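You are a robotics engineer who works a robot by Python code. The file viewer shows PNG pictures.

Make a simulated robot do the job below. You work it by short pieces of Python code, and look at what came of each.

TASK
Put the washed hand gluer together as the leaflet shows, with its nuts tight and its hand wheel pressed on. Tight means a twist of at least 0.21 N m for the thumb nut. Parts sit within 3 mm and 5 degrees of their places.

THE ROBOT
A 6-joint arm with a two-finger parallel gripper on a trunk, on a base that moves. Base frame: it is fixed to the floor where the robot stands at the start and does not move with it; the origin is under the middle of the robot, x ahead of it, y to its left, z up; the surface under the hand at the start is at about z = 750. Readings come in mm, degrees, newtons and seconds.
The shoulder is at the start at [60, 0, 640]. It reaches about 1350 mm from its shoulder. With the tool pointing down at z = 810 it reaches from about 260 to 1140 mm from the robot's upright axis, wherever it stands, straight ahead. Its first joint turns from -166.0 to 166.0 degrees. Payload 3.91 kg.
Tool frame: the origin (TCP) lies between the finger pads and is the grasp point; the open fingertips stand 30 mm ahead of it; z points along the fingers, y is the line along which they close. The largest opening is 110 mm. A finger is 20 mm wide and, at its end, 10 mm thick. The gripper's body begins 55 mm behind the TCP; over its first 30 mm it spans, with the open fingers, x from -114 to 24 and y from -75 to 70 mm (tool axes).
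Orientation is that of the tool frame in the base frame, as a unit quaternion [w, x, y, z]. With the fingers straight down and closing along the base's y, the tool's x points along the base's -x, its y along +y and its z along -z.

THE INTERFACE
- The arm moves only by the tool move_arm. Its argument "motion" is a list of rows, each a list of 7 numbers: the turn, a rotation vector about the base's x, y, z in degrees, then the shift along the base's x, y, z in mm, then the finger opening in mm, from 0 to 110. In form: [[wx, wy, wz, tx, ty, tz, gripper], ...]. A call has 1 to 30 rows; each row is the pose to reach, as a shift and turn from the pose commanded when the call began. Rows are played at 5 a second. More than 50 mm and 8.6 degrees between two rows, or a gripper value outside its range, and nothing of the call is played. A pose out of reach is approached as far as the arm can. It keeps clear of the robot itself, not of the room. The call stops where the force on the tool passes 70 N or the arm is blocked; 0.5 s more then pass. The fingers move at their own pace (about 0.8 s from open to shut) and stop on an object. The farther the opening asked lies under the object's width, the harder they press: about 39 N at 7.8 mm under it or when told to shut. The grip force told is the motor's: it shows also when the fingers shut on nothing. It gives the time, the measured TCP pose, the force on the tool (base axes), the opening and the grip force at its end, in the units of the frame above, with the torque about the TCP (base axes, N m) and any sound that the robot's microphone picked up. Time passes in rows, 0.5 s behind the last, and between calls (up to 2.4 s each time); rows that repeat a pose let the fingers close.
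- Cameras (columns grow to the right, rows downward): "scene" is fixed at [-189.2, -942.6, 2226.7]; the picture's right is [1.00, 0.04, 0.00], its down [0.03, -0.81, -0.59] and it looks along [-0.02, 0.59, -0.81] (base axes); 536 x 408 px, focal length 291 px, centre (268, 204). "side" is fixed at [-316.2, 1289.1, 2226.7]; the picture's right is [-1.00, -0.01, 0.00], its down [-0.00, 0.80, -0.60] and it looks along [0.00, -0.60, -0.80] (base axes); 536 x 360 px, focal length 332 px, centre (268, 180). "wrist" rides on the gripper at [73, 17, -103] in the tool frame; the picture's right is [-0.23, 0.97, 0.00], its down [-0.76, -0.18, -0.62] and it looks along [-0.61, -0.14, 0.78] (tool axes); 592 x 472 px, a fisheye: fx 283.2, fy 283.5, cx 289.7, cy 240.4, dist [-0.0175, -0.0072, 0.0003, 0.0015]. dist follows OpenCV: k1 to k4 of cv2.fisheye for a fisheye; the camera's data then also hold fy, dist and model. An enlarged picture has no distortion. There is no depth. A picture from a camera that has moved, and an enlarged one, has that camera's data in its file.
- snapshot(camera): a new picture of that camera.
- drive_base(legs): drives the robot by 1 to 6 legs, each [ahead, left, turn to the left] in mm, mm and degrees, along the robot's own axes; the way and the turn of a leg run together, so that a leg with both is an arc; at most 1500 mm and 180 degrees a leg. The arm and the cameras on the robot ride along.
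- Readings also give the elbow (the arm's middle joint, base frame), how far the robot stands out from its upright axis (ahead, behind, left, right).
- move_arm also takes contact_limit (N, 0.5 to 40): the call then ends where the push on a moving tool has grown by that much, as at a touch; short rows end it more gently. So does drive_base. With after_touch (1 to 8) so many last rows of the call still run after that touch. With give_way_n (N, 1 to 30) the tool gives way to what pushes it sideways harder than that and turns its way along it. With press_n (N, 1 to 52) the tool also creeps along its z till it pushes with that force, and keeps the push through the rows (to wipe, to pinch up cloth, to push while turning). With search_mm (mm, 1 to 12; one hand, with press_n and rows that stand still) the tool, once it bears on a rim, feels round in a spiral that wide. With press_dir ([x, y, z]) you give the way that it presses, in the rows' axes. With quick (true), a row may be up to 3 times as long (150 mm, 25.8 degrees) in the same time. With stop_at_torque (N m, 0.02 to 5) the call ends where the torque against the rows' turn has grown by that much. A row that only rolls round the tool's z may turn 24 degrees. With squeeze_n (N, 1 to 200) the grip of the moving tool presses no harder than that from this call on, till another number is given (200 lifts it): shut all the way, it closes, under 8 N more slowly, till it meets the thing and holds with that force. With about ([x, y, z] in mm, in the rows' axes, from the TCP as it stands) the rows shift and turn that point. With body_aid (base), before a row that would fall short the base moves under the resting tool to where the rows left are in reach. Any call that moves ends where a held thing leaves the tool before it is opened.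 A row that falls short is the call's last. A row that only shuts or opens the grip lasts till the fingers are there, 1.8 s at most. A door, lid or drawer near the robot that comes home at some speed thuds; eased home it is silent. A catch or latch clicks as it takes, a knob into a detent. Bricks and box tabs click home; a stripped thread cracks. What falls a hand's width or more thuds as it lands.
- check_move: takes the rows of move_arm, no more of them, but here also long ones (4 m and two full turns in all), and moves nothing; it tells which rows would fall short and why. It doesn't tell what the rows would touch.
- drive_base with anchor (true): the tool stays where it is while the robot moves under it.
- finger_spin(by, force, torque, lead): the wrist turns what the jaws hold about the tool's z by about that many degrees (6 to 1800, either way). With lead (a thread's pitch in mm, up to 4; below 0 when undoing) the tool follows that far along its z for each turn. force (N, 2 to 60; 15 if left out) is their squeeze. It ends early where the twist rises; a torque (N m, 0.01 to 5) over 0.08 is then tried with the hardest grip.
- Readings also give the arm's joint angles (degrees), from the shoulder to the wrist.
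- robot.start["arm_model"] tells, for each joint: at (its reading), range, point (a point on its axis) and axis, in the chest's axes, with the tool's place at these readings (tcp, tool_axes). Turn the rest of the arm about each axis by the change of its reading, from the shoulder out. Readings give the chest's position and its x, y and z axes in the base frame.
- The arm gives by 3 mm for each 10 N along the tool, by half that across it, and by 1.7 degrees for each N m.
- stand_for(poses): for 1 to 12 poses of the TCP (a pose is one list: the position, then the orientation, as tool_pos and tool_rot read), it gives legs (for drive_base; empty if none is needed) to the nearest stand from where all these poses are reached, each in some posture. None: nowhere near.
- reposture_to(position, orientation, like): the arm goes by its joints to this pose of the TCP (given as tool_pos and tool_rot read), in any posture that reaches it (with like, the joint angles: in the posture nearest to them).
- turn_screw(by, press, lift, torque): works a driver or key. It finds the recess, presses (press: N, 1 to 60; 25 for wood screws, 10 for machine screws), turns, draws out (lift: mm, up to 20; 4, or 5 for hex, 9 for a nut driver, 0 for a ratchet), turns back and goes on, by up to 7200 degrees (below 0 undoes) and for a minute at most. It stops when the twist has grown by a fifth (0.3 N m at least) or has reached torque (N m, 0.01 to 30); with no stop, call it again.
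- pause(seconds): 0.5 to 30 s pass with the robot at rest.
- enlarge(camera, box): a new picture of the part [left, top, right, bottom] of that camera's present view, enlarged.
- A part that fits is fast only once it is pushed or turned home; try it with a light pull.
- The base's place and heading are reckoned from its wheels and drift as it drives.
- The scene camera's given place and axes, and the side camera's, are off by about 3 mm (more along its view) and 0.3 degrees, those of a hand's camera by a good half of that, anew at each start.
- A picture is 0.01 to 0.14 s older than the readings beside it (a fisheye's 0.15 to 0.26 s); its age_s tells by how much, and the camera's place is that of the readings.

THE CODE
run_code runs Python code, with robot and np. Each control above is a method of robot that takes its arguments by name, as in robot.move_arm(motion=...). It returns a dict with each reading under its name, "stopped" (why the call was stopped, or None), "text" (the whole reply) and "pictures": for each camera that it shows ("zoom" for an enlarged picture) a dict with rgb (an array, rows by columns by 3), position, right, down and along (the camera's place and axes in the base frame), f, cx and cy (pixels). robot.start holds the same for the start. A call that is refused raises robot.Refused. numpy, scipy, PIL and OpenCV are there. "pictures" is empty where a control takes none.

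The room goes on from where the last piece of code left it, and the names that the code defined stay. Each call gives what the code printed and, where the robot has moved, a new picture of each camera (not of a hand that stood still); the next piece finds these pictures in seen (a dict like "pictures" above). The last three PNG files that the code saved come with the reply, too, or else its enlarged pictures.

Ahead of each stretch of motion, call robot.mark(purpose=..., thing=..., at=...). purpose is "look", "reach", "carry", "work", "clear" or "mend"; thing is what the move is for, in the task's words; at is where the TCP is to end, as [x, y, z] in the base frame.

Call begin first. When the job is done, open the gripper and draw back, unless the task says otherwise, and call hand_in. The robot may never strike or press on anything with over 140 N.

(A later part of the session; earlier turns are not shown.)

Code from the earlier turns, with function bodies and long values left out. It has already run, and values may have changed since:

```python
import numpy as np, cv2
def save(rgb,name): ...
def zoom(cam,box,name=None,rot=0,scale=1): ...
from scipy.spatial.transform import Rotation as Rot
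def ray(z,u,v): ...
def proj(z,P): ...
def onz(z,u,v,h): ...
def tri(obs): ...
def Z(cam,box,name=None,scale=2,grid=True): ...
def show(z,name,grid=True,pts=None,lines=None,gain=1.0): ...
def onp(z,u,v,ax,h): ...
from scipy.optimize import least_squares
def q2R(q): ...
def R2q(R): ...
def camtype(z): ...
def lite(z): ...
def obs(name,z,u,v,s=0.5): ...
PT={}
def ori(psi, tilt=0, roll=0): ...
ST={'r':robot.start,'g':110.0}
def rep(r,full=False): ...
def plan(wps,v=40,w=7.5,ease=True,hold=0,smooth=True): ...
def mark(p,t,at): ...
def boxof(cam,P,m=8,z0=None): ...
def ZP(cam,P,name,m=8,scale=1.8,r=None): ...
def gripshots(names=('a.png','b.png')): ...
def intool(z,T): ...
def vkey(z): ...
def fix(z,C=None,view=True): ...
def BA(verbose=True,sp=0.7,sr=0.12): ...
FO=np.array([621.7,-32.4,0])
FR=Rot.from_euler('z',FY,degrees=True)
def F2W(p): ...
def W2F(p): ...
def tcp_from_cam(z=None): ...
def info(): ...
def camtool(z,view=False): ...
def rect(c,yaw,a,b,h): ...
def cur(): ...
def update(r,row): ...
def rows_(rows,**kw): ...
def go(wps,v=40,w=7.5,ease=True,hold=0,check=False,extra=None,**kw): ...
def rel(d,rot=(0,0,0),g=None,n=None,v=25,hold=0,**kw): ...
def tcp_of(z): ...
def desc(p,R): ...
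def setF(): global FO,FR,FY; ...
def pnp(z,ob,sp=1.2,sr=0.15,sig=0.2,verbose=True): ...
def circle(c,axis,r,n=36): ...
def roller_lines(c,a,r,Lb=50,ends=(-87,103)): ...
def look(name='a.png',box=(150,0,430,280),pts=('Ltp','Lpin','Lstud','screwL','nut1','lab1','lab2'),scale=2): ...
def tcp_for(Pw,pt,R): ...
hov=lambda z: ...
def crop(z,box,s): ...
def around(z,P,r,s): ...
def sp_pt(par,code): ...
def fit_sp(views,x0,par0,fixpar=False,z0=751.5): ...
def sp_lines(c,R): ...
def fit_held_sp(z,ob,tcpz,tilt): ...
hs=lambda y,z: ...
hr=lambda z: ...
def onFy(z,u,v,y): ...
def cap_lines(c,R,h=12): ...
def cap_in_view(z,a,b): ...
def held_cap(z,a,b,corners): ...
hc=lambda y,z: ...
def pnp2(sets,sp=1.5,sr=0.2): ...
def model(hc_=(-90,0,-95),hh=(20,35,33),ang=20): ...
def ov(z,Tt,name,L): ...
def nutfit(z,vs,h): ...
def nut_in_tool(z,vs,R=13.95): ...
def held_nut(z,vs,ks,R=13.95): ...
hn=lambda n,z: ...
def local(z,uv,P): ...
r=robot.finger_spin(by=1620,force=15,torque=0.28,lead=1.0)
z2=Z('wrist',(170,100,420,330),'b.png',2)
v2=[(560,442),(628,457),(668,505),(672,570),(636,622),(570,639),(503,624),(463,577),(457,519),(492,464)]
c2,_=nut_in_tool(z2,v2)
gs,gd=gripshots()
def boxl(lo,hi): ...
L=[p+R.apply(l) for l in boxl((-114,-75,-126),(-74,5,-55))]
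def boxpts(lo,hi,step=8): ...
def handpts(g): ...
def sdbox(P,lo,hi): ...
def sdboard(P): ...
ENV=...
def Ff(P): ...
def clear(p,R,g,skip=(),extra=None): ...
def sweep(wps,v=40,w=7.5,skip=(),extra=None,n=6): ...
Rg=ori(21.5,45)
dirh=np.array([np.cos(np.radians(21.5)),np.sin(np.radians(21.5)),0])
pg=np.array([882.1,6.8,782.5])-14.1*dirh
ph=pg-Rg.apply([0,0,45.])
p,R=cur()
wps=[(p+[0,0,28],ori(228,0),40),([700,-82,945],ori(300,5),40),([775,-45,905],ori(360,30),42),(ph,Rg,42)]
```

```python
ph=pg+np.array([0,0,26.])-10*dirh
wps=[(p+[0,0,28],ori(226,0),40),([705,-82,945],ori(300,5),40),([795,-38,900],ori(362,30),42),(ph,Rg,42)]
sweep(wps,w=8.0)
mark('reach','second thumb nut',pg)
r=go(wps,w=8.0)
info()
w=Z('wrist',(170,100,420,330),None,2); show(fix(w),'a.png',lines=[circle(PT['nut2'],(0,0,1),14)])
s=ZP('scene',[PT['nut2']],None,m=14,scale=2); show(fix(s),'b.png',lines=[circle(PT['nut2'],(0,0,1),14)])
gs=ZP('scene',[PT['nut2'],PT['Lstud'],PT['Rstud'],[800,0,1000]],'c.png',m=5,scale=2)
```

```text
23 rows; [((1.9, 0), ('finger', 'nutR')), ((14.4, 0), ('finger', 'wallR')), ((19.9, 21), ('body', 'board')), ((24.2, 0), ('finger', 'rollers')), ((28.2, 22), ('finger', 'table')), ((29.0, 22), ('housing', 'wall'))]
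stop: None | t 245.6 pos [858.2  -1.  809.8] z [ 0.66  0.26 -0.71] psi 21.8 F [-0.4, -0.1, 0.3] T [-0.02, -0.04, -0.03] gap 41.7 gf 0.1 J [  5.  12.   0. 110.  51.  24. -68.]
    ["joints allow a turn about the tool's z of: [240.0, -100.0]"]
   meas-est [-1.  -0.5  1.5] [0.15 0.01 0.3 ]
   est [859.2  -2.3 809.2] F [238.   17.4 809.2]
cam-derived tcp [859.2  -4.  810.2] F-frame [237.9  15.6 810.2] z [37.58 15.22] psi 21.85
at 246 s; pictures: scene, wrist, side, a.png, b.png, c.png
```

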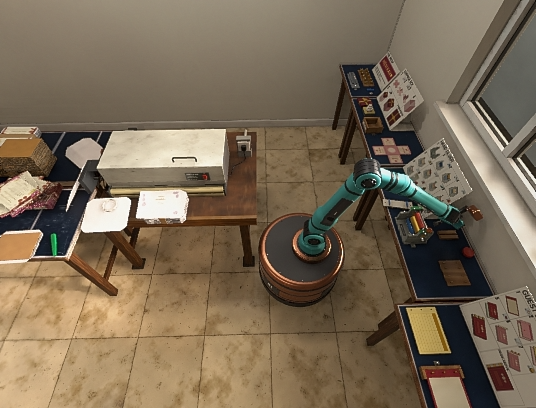

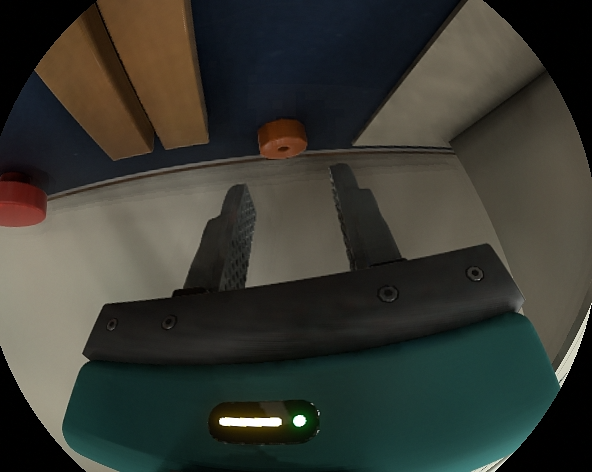

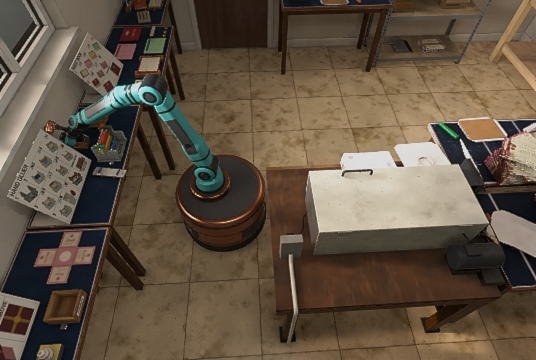

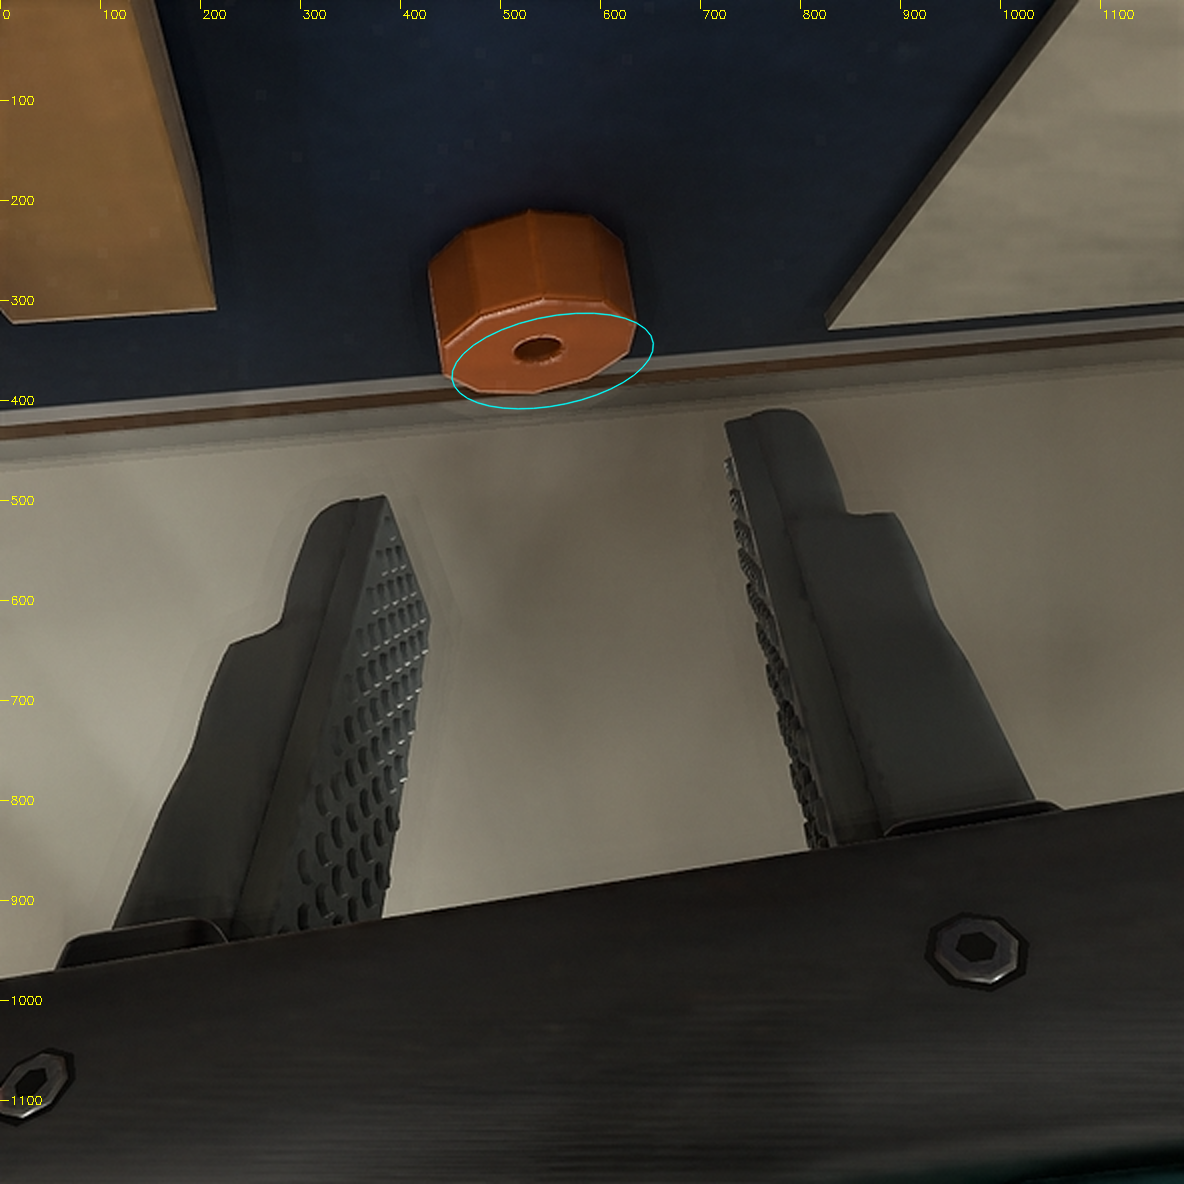

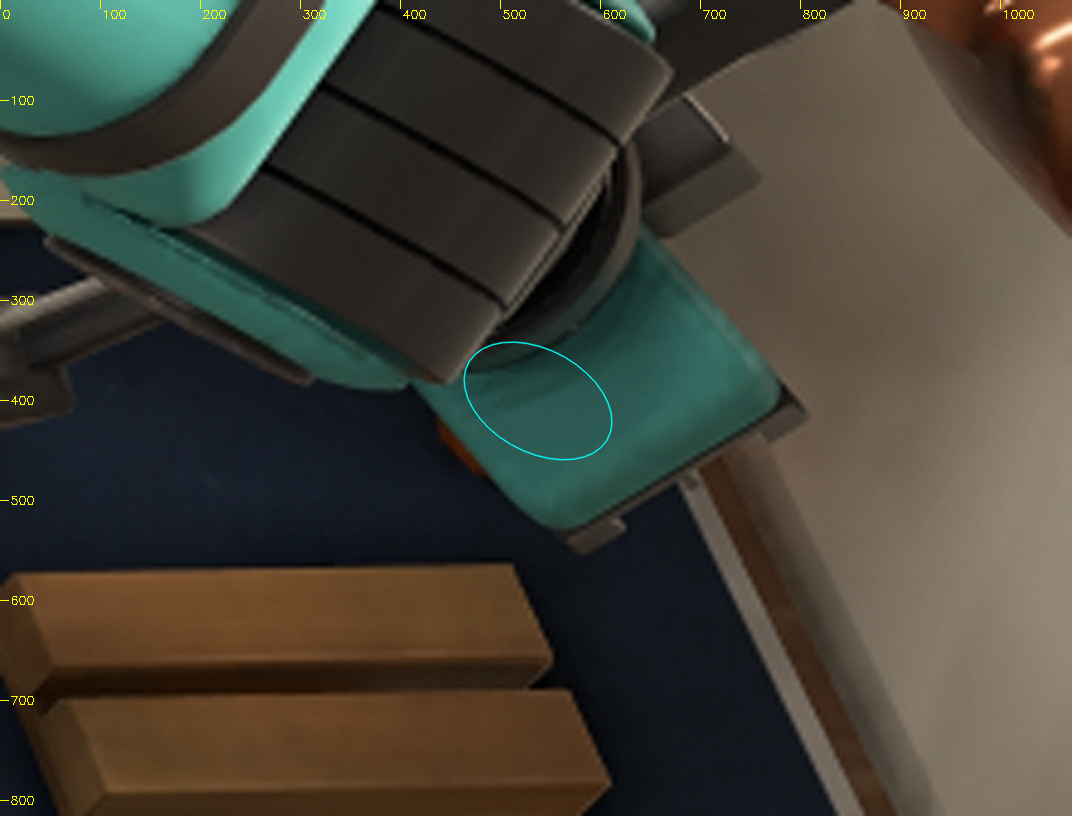

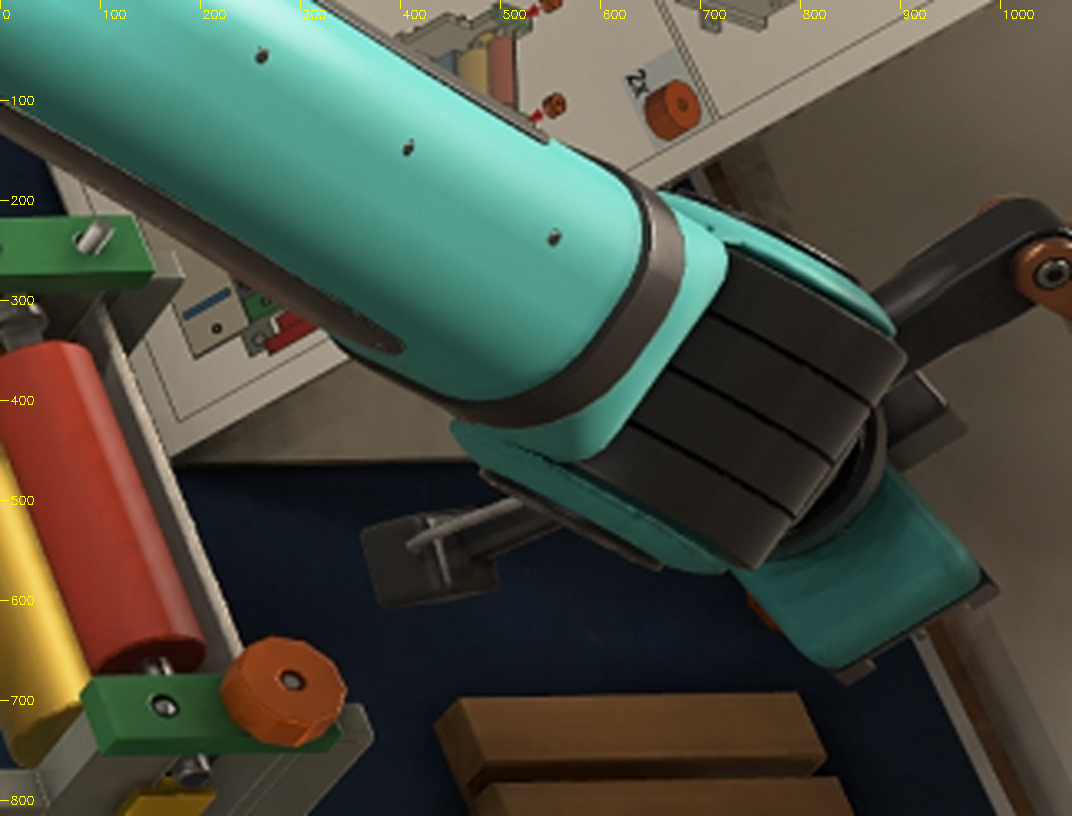

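```python
w50=Z('wrist',(235,95,335,195),None,2); show(w50,'a.png',gain=1.8)
```

```text
at 246 s; pictures: a.png
```

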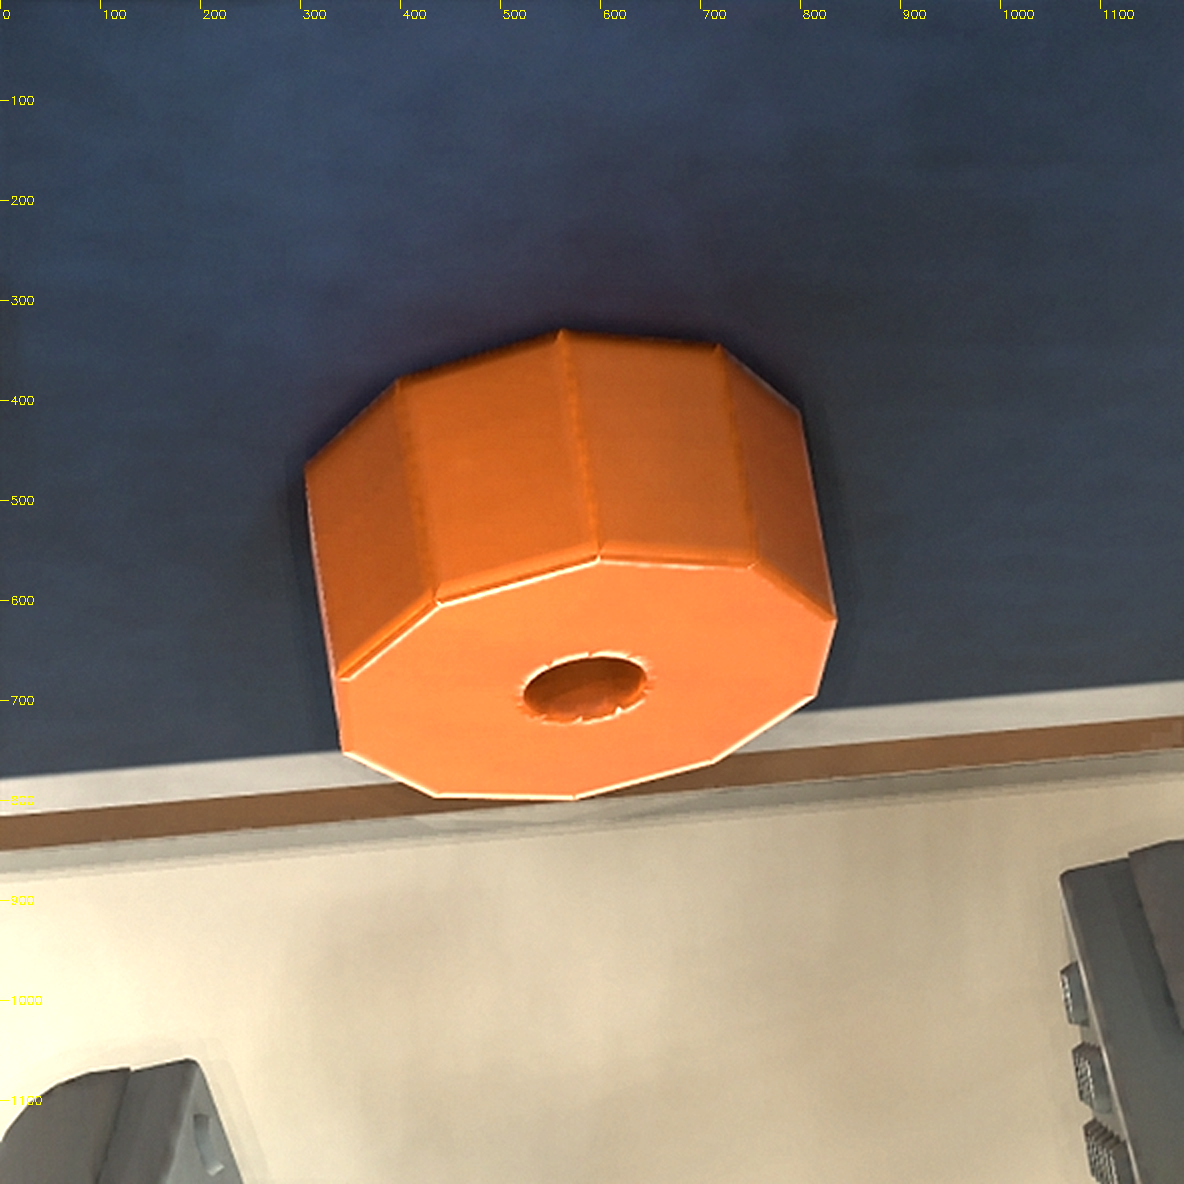

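```python
def nut6(z,top,bot,Rt,R=13.95,H=12.,free=True):
    """top/bot: {k:(u,v)}; k counts anticlockwise seen from above. returns top centre in tool, rotation nut->tool"""
    C=camtool(z)
    def f(x):
        Rn_=Rt.inv()*Rot.from_rotvec(np.radians([x[4],x[5],0]))*Rot.from_euler('z',x[3],degrees=True); e=[]
        for D,h in ((top,0),(bot,-x[6])):
            for k,uv in D.items():
                a=np.radians(36*k); e.append(proj(C,x[:3]+Rn_.apply([R*np.cos(a),R*np.sin(a),h]))-np.array(uv))
        return np.concatenate(e+[x[4:6]*(0.2 if free else 50),[(x[6]-H)*5]])
    best=min((least_squares(f,[10,0,30,a0,0,0,H]) for a0 in (0,90,180,270)),key=lambda r:r.cost); x=best.x
    print('top in tool',x[:3].round(2),'phase %.1f'%(x[3]%360),'tilt',x[4:6].round(1),'H %.2f'%x[6],'rms %.1f'%np.sqrt(2*best.cost/len(best.fun)))
    return x[:3],Rt.inv()*Rot.from_rotvec(np.radians([x[4],x[5],0]))*Rot.from_euler('z',x[3],degrees=True)
# seen from the robot side, picture is upside down: picture right = +y
top={0:(599,558),1:(438,602),2:(340,679),3:(343,753),4:(436,797),5:(577,799),6:(714,762),7:(816,696),8:(836,620),9:(754,565)}
bot={0:(562,329),1:(398,381),2:(305,466),9:(720,345),8:(800,413)}
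p,R=cur()
for fr in (True,False):
    c,Rnt=nut6(w50,top,bot,R,free=fr); print((p+R.apply(c)).round(1),(R.apply(c)).round(1))
# finger tip corners in the same picture
C=camtool(w50)
for uv,y in (((1062,872),20.85),((192,1059),-20.85)):
    o,d=ray(C,*uv); print((o+d*(30-o[2])/d[2]).round(1))
print(Rg.inv().apply([*(14.1*dirh[:2]),765.4-782.5]))
```

```text
top in tool [15.65 -0.26 51.22] phase 188.3 tilt [ 0.3 -0.2] H 12.02 rms 1.3
[882.7   6.8 762. ] [ 23.5   9.1 -47.3]
top in tool [15.73 -0.23 51.02] phase 188.2 tilt [ 0. -0.] H 12.00 rms 1.4
[882.5   6.8 762.1] [ 23.3   9.1 -47.2]
[ 9.2 22.3 30. ]
[  9.2 -22.1  30. ]
[ 2.12  0.   22.06]
at 246 s; pictures: none, as the robot has not moved
```

```python
d=10.3*dirh+np.array([0,0,-29.5])+0.2*np.array([dirh[1],-dirh[0],0])
rows=[[0,0,0,*(d*np.array([a,a,b])),g] for a,b,g in ((0.3,0.2,41),(0.65,0.45,40),(0.9,0.7,39),(1,0.88,38),(1,1,38))]
r=rows_(rows,contact_limit=5)
w51=Z('wrist',(225,140,355,270),None,2); show(w51,'a.png',gain=1.8)
```

```text
stop: None | t 247.6 pos [871.5   2.5 779.2] z [ 0.65  0.27 -0.71] psi 21.9 F [-0.8, -0.4, 0.3] T [-0.01, -0.01, -0.01] gap 38.6 gf 0.1 J [  4.  15.   0. 110.  55.  23. -72.]
    ["joints allow a turn about the tool's z of: [240.0, -100.0]"]
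   meas-est [ 2.5  1.4 -0.2] [0.18 0.22 0.27]
   est [869.7   1.8 779.7] F [248.7  20.8 779.7]
at 248 s; pictures: scene, wrist, side, a.png
```

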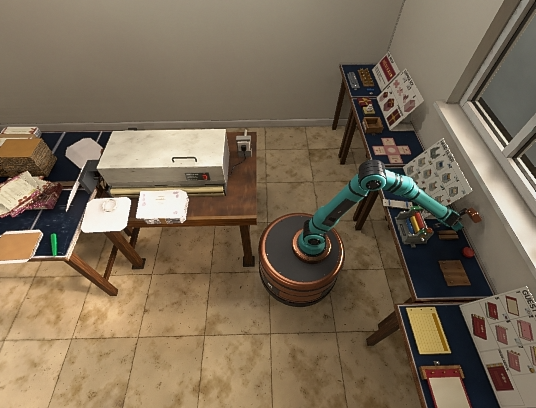

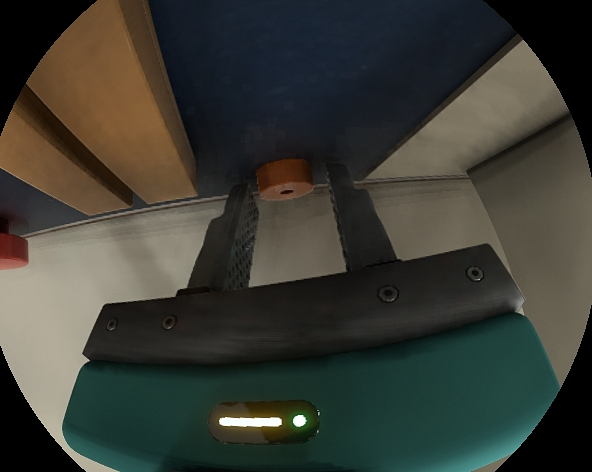

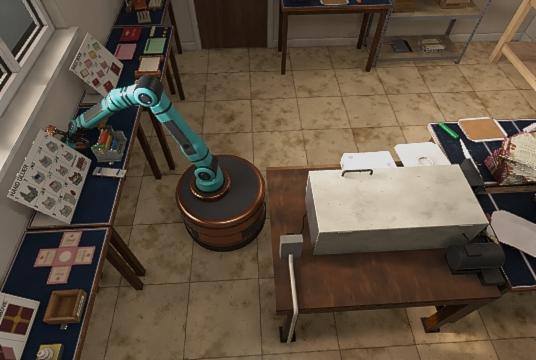

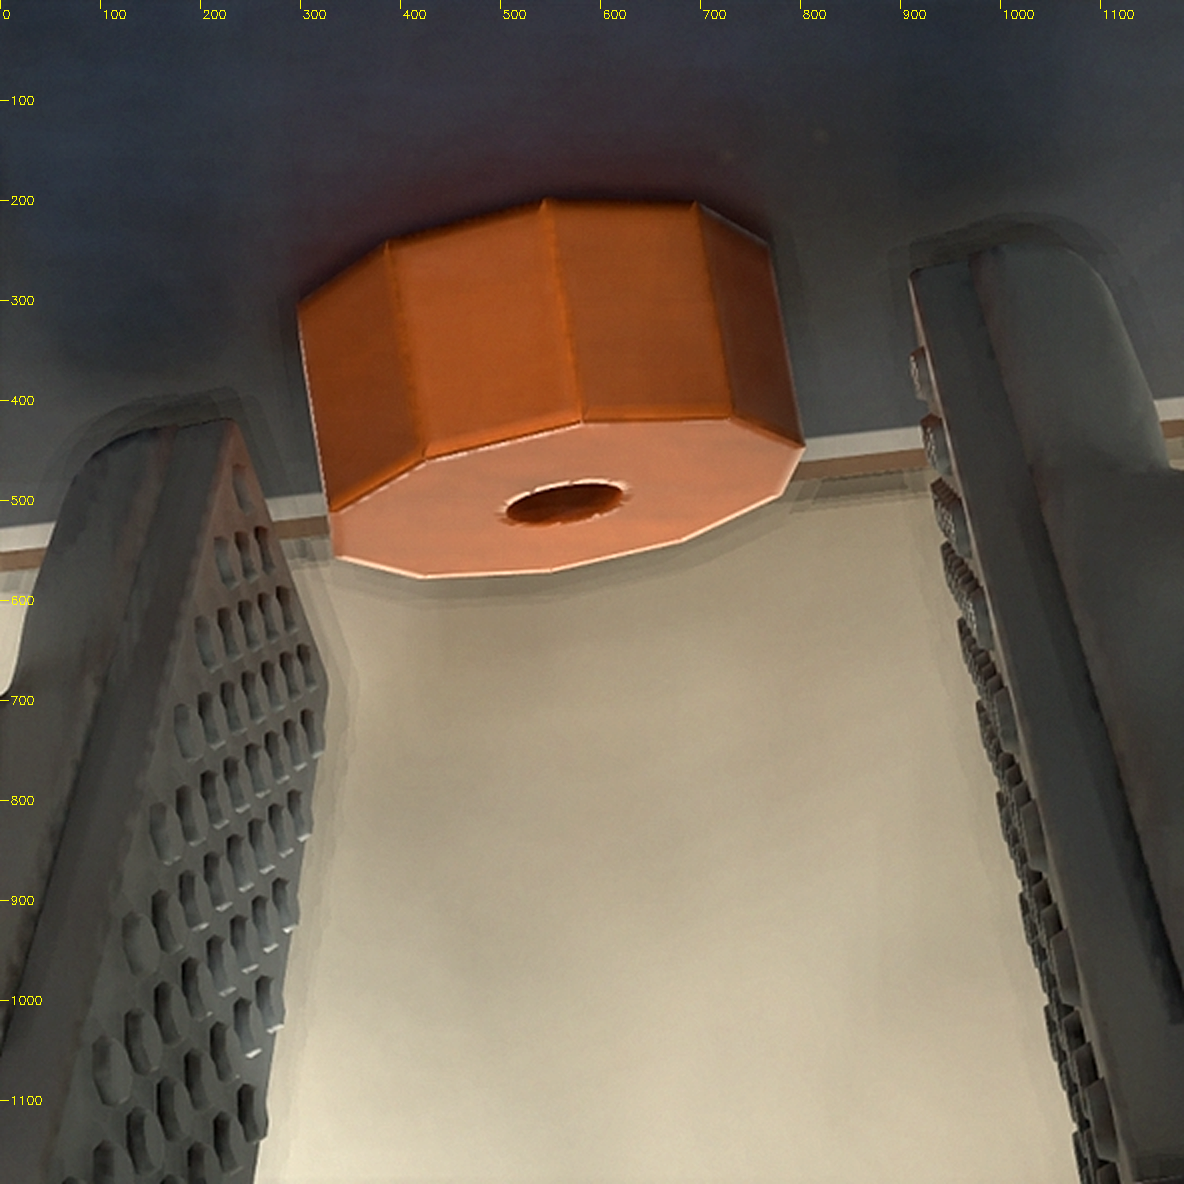

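```python
top={0:(583,420),1:(425,458),2:(331,513),3:(336,557),4:(421,578),5:(551,572),6:(682,541),7:(779,495),8:(805,447),9:(730,417)}
bot={0:(546,198),1:(386,242),2:(298,303),9:(697,201),8:(768,241)}
p,R=cur()
c,Rnt=nut6(w51,top,bot,R,free=True); v=R.apply(c); print(v.round(1),'ahead',v@dirh,'lateral',v@np.array([-dirh[1],dirh[0],0]))
print('corner',R.apply([9.2,0,30.])@dirh,R.apply([9.2,0,30.])[2])
```

```text
top in tool [ 4.61 -0.9  19.73] phase 188.0 tilt [-0.1 -0.1] H 12.03 rms 1.1
[ 10.2   3.2 -17.2] ahead 10.687303747682382 lateral -0.8043836110883591
corner 14.695653729761638 -27.724697014123375
at 248 s; pictures: none, as the robot has not moved
```

```python
d=-3.0*dirh+0.5*np.array([dirh[1],-dirh[0],0])
r=rows_([[0,0,0,*d,35],[0,0,0,*d,31],[0,0,0,*d,14],[0,0,0,*d,14],[0,0,0,*d,14],[0,0,0,*d,14]],squeeze_n=20)
w52=Z('wrist',(225,140,355,270),None,2); show(w52,'a.png',gain=1.8)
```

```text
stop: None | t 249.3 pos [868.2   0.3 778.7] z [ 0.65  0.27 -0.71] psi 21.8 F [1.2, -0.1, 0.6] T [0.03, -0.04, 0.0] gap 26.7 gf 18.2 J [  5.  15.   0. 110.  55.  23. -72.]
    ['mean force: [0.09, -0.14, 0.18]', "joints allow a turn about the tool's z of: [240.0, -100.0]"]
   meas-est [ 0.8 -0.5 -0.2] [0.17 0.22 0.13]
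   est [867.3   0.1 779.6] F [246.2  19.2 779.6]
at 249 s; pictures: scene, wrist, side, a.png
```

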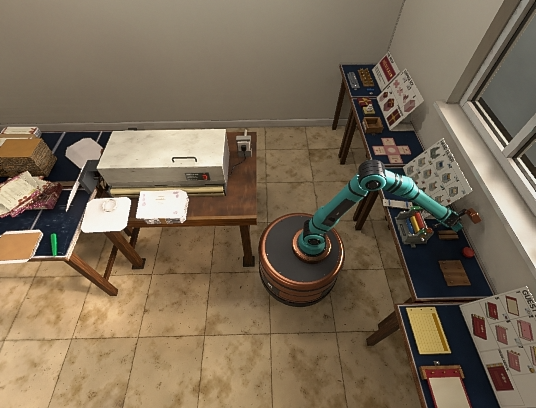

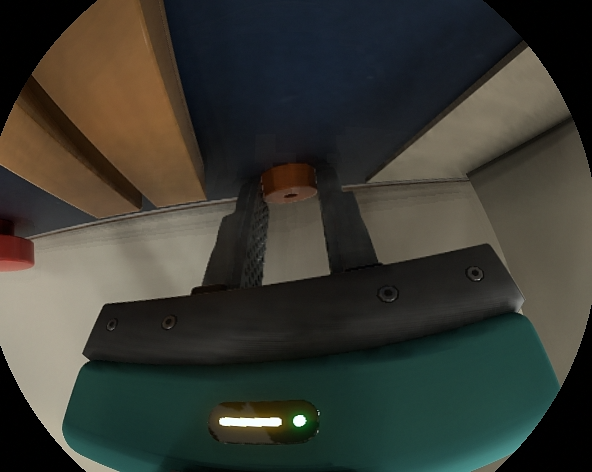

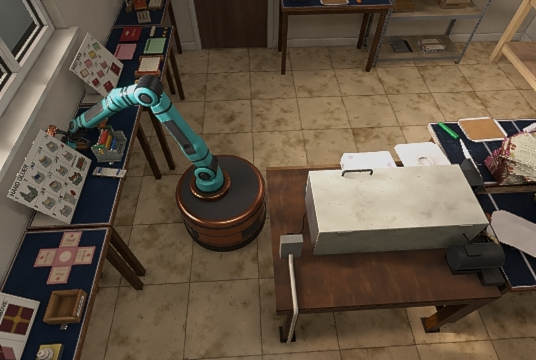

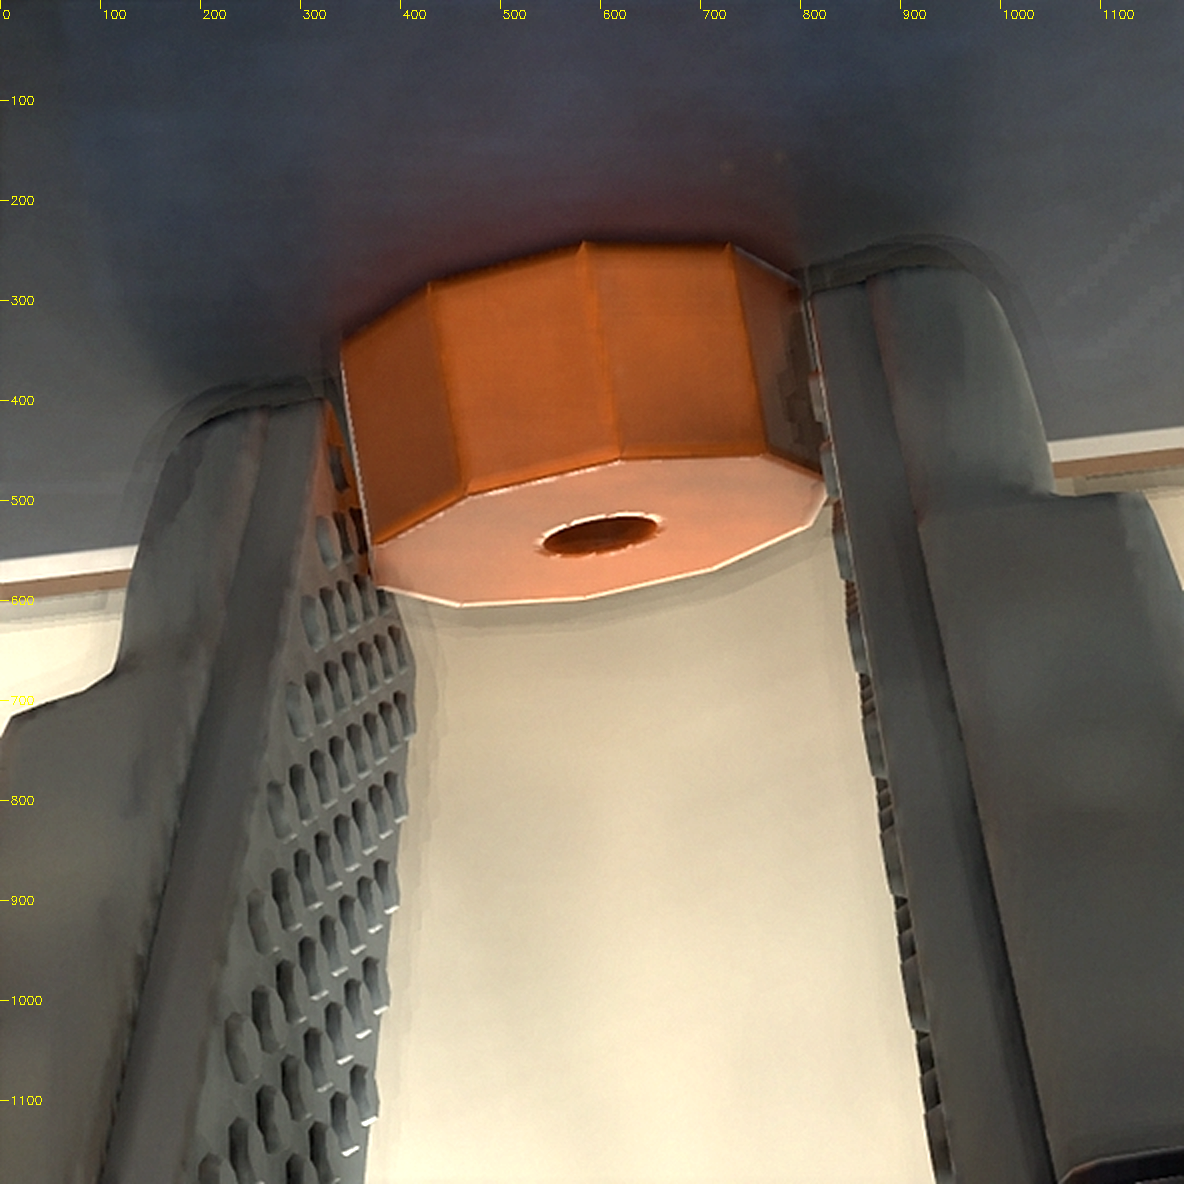

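```python
top={0:(620,459),1:(466,495),2:(374,546),3:(375,585),4:(459,606),5:(585,598),6:(711,569),7:(808,526),9:(766,455)}
bot={0:(585,241),1:(430,284),2:(341,343),9:(731,244)}
p,R=cur()
c2t,Rnt=nut6(w52,top,bot,R,free=True); v=R.apply(c2t); print(v.round(1),'ahead',v@dirh)
Rc2=R
nb=c2t+Rnt.apply([0,0,-12.])   # bottom centre in tool
hov=tcp_for(PT['Lstud']+[0,0,7.],nb,Rc2); print(hov)
nutpts=np.concatenate([c2t+Rnt.apply(circle([0,0,h],(0,0,1),14,12)) for h in (0,-12)])
wps=[(p+[-6,-3,35],None,None),([825,-12,905],None,None),([760,-5,945],None,None),([660,30,945],None,None),(hov+[3,0,8],None,None),(hov,None,None)]
sweep(wps,v=[25,40,45,45,30,10],extra=nutpts,n=9); go(wps,v=[25,40,45,45,30,10],check=True)
```

```text
top in tool [ 1.05  0.36 21.68] phase 188.2 tilt [0.1 0.2] H 11.99 rms 1.2
[ 13.4   5.8 -16.1] ahead 14.57109507262796
[619.19  36.63 919.43]
12 rows; [((6.9, 11), ('finger', 'studL')), ((11.3, 11), ('held', 'studL')), ((11.8, 0), ('finger', 'table')), ((12.0, 0), ('held', 'table')), ((17.6, 2), ('body', 'board')), ((18.1, 11), ('finger', 'wallL')), ((18.3, 11), ('held', 'wallL')), ((23.2, 0), ('housing', 'wall')), ((24.5, 4), ('housing', 'sill'))]
12 every row is in reach
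at 249 s; pictures: scene, wrist, side
```

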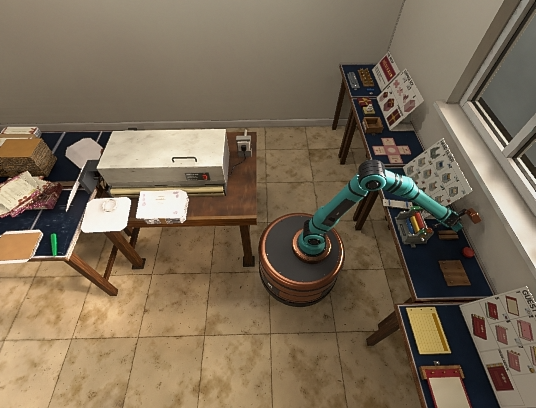

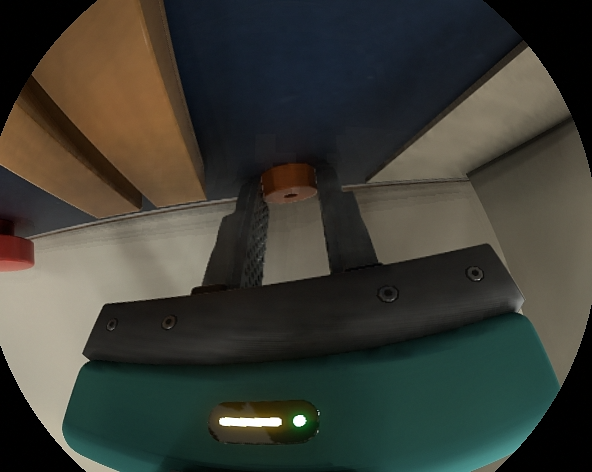

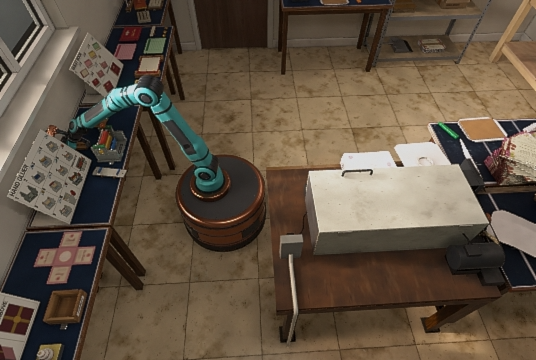

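```python
mark('carry','second thumb nut',hov-[0,0,13])
wps=[(p+[-6,-5,35],None,None),([822,-18,900],None,None),([760,-10,942],None,None),([660,28,944],None,None),(hov+[3,0,8],None,None),(hov,None,None)]
r=go(wps,v=[20,35,40,40,25,8])
info()
w53=Z('wrist',(225,110,355,240),None,2); show(fix(w53),'a.png',pts=[PT['Lstud'],PT['Lpin']])
w54=Z('wrist',(40,0,400,280),None,2); show(fix(w54),'b.png',pts=[PT[n] for n in ('Lstud','Lpin','Ltp','Rstud','Rpin')])
d54=ZP('side',[PT['Lstud']],'c.png',m=12,scale=2)
```

```text
stop: None | t 252.5 pos [619.6  38.9 917.6] z [ 0.65  0.27 -0.71] psi 21.8 F [0.1, -0.4, 0.1] T [-0.01, 0.0, -0.03] gap 26.7 gf 18.3 J [  2. -14.   0. 126.  35.  31. -48.]
    ["joints allow a turn about the tool's z of: [220.0, -120.0]"]
   meas-est [ 0.4  1.5 -1.7] [0.06 0.24 0.04]
   est [619.3  36.9 919.1] F [  1.   71.4 919.1]
cam-derived tcp [619.6  37.4 917.9] F-frame [  1.3  71.8 917.9] z [37.37 15.19] psi 21.78
at 253 s; pictures: scene, wrist, side, a.png, b.png, c.png
```

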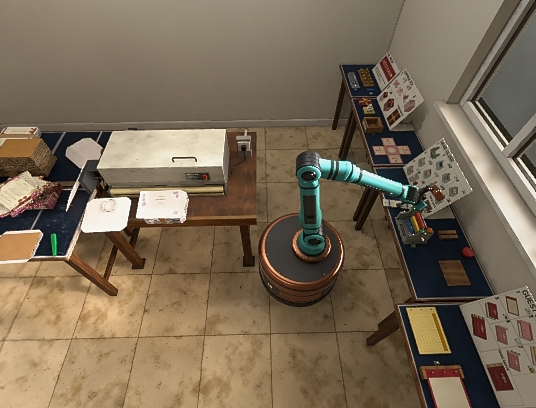

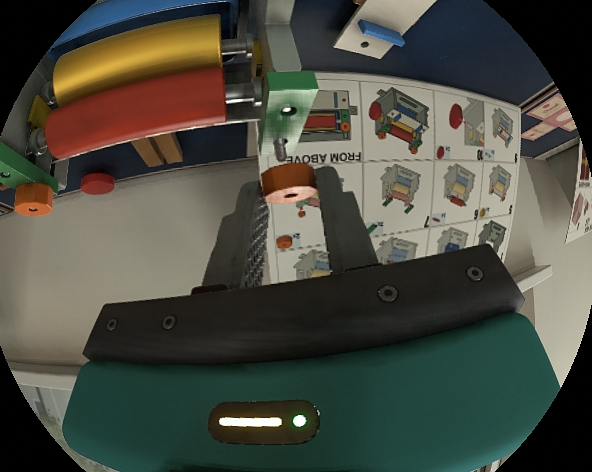

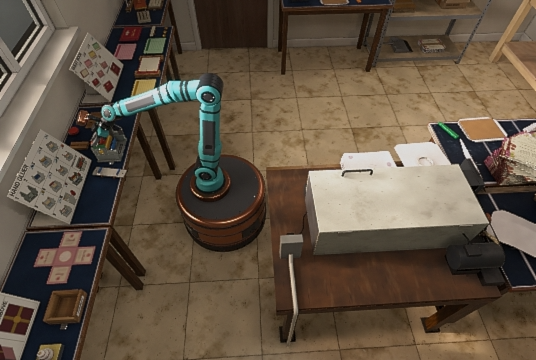

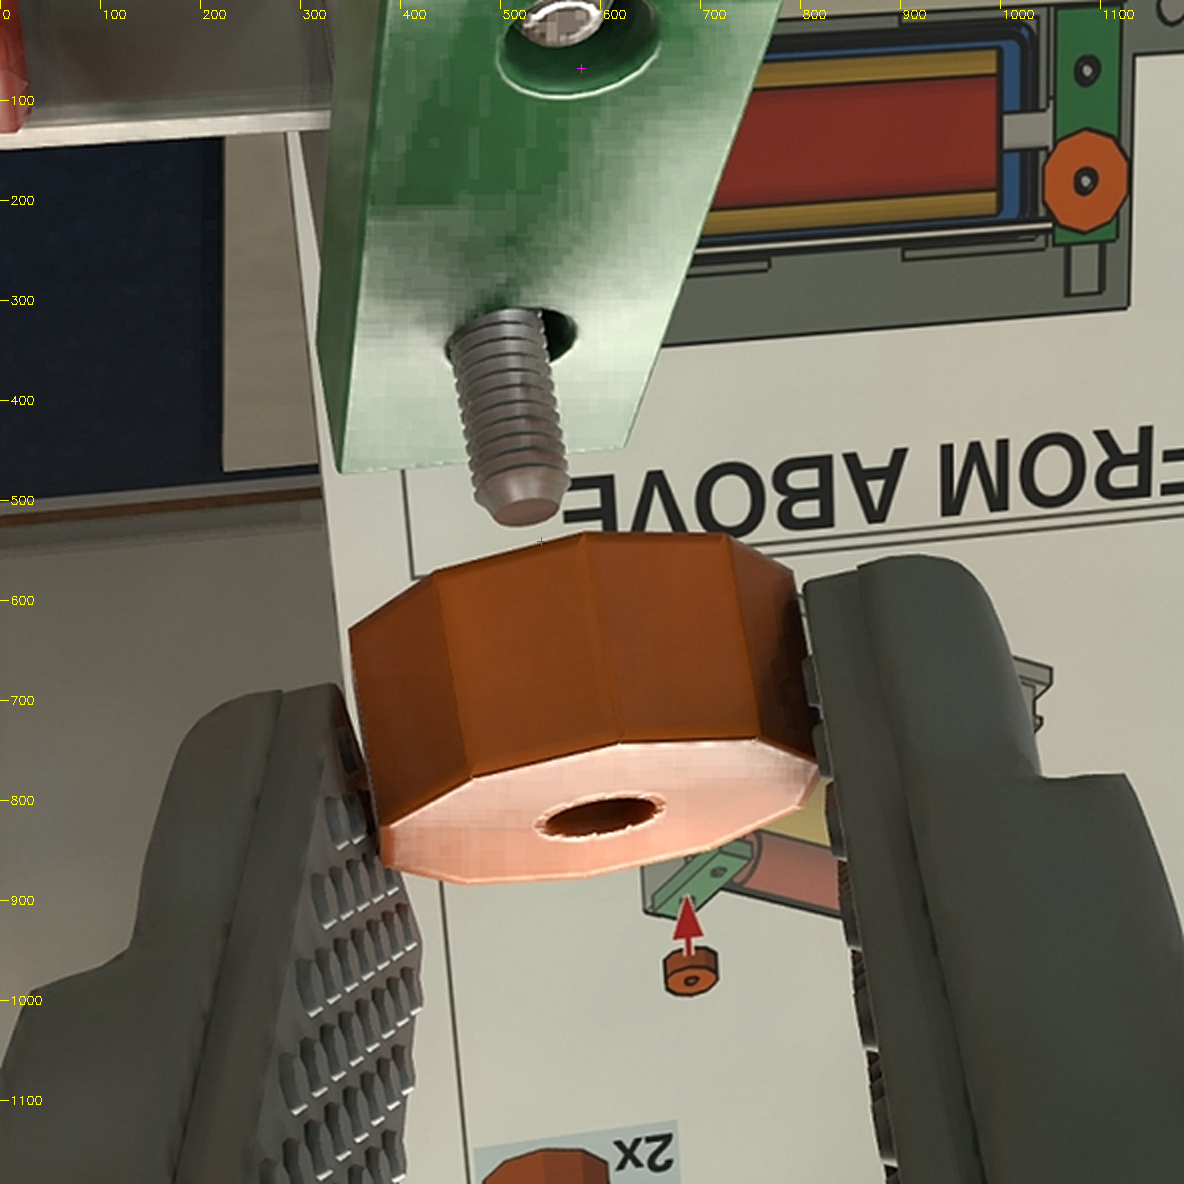

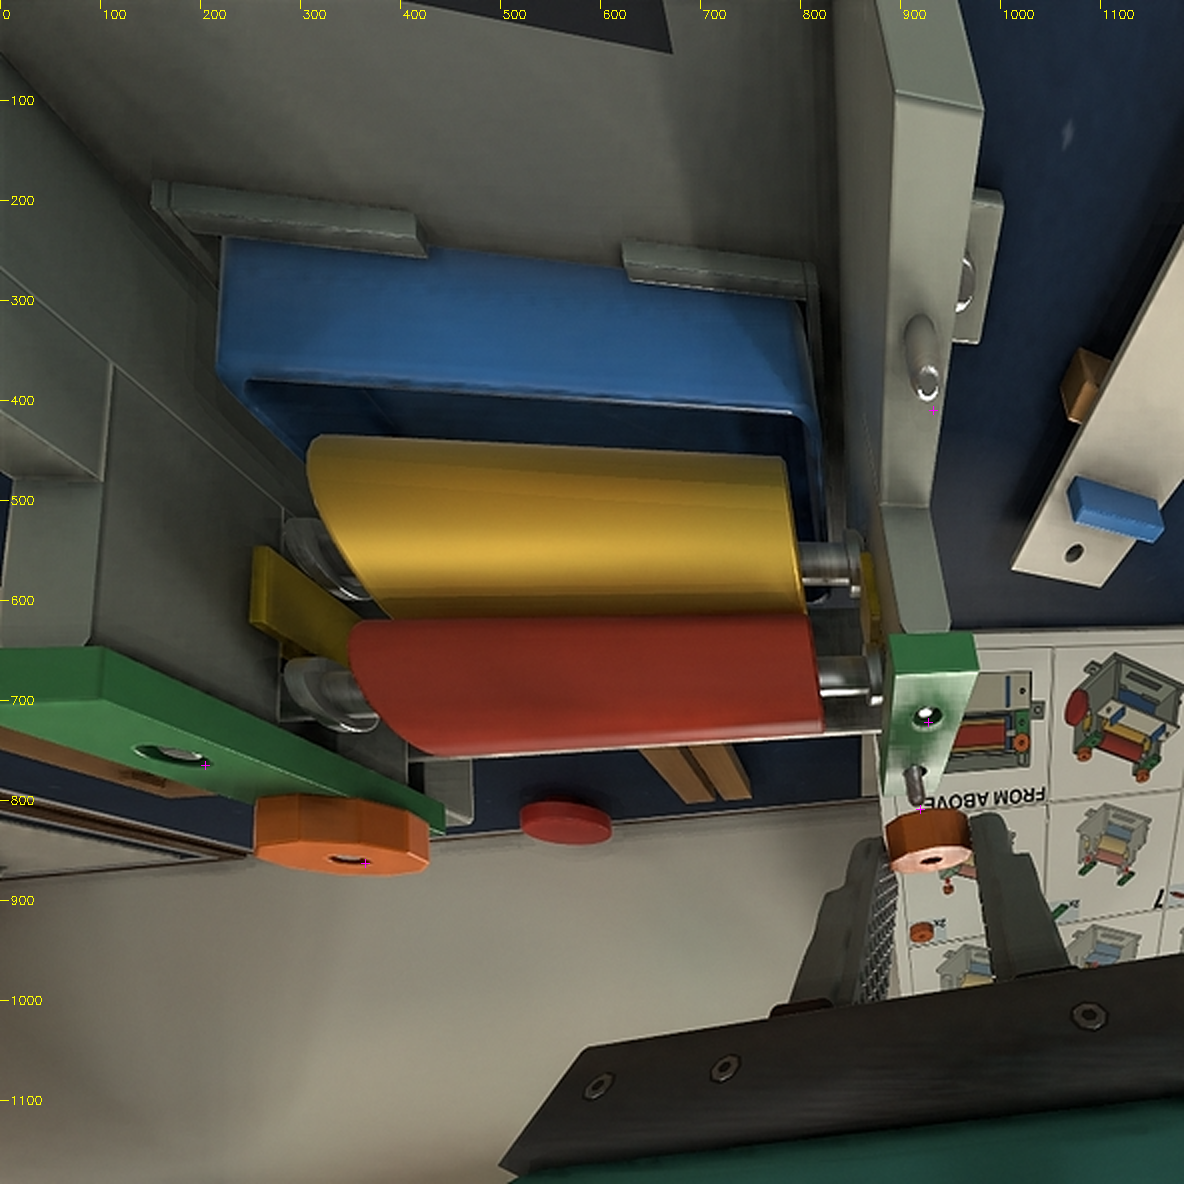

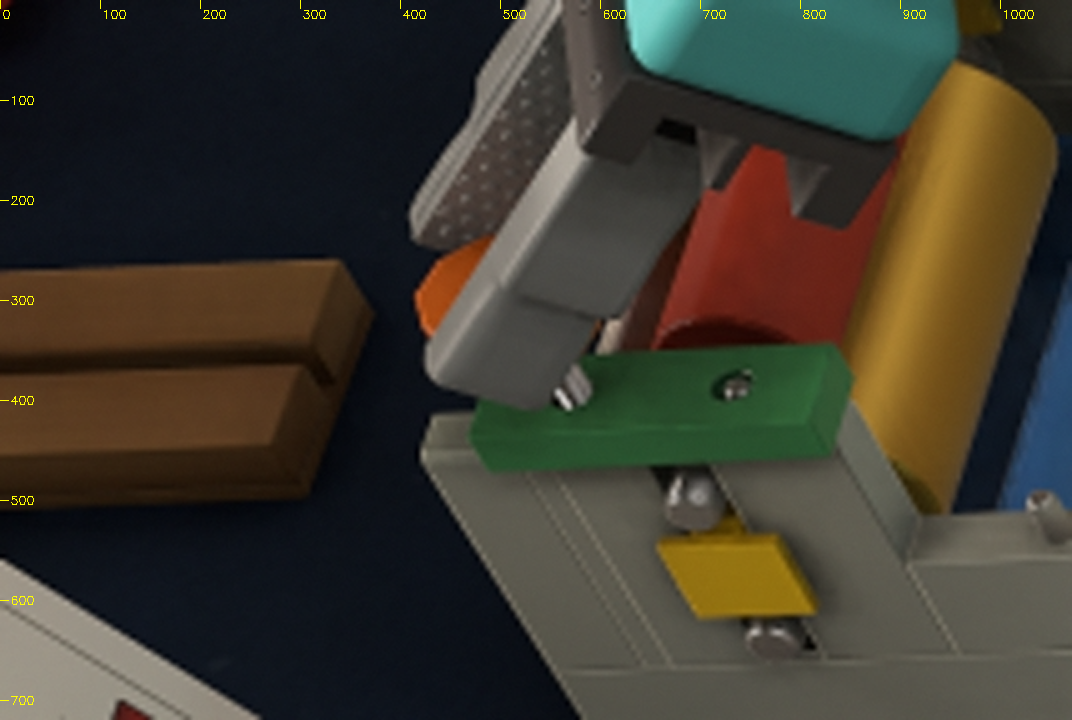

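```python
pp,RR=pnp2([(w53,{'Lstud':(527,513),'Lpin':(562,22)},0.15),(w54,{'Ltp':(928,386),'Lpin':(928,713),'Rpin':(181,754),'Rstud':(349,859)},0.35)],sp=2,sr=0.25)
top={0:(619,741),1:(472,778),2:(381,826),3:(383,865),4:(466,884),5:(586,877),6:(708,847),7:(802,805),9:(758,739)}
bot={0:(584,532),1:(435,572),2:(349,630),9:(727,534),8:(793,570)}
c2t,Rnt=nut6(w53,top,bot,RR,free=True); nb=c2t+Rnt.apply([0,0,-12.])
Nb=pp+RR.apply(nb); print('nut bottom',Nb,'err',Nb-PT['Lstud'], (Nb-PT['Lstud'])@dirh)
# check with the side camera
dl=local(d54,(735,387),PT['Lpin'])
ring=lambda h:[pp+RR.apply(c2t+Rnt.apply([13.95*np.cos(a),13.95*np.sin(a),h])) for a in np.radians(np.arange(11)*36)]
fl=[pp+RR.apply(np.array(q)) for q in ([-11,23.3,5],[-11,23.3,30],[9,23.3,30],[9,23.3,5])]
show(dl,'c.png',lines=[ring(0),ring(-12),fl],pts=[PT['Lstud'],PT['Ltp']])
```

```text
res/sig [0.2 0.9 0.3 2.5 0.8 0.9] corr [0.69 1.06 2.48 0.01 0.03 0.04] 
   W [622.   38.6 918.7] F [  3.8  72.9 918.7] zF(deg) [38.22 12.9 ] psiF 18.26
top in tool [ 1.02  0.39 21.67] phase 188.5 tilt [0.1 0.5] H 12.01 rms 1.3
nut bottom [635.22  44.49 890.6 ] err [2.69 2.04 6.26] 3.250918215070543
at 253 s; pictures: c.png
```

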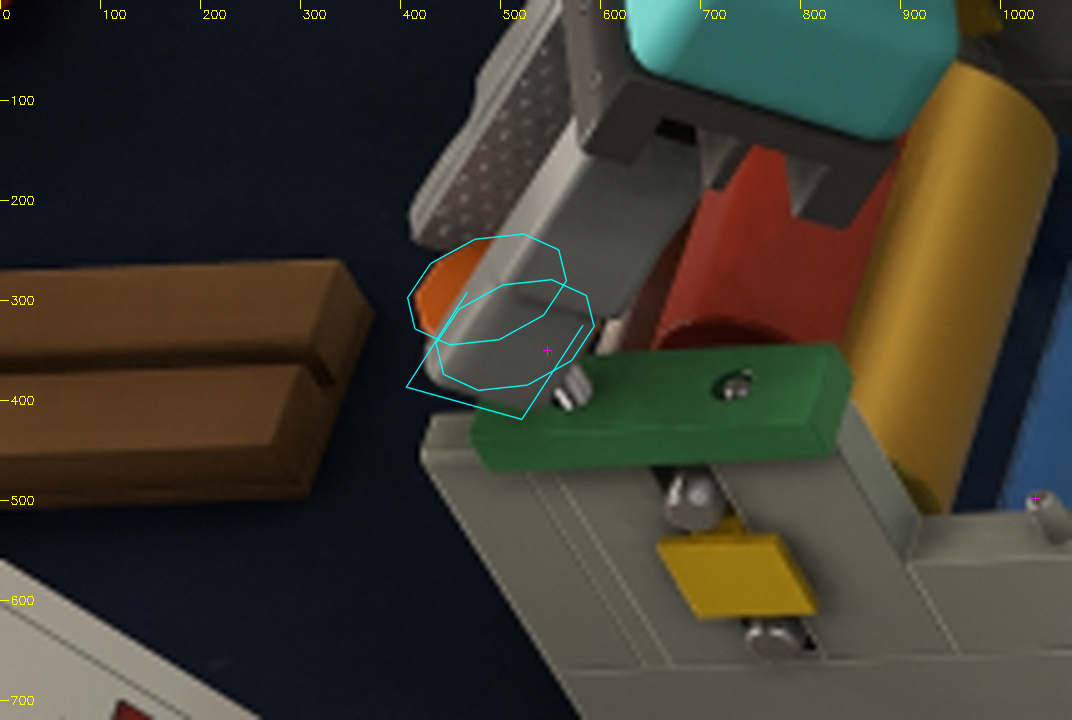

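```python
r=rel([-2.3,-1.7,-3.3],n=2)
w55=Z('wrist',(225,100,355,230),None,2); show(w55,'a.png')
w56=Z('wrist',(40,0,400,280),None,2); show(w56,'b.png')
d56=ZP('side',[PT['Lstud']],'c.png',m=12,scale=2)
```

```text
stop: None | t 253.5 pos [617.5  35.  916.1] z [ 0.65  0.27 -0.71] psi 21.8 F [0.5, 1.1, 0.3] T [-0.01, 0.0, -0.02] gap 26.7 gf 18.6 J [  3. -14.   0. 127.  36.  30. -49.]
    ["joints allow a turn about the tool's z of: [220.0, -120.0]"]
   meas-est [-0.6  0.1 -0.3] [0.02 0.16 0.13]
   est [616.9  35.3 915.7] F [ -1.5  69.8 915.7]
at 254 s; pictures: scene, wrist, side, a.png, b.png, c.png
```

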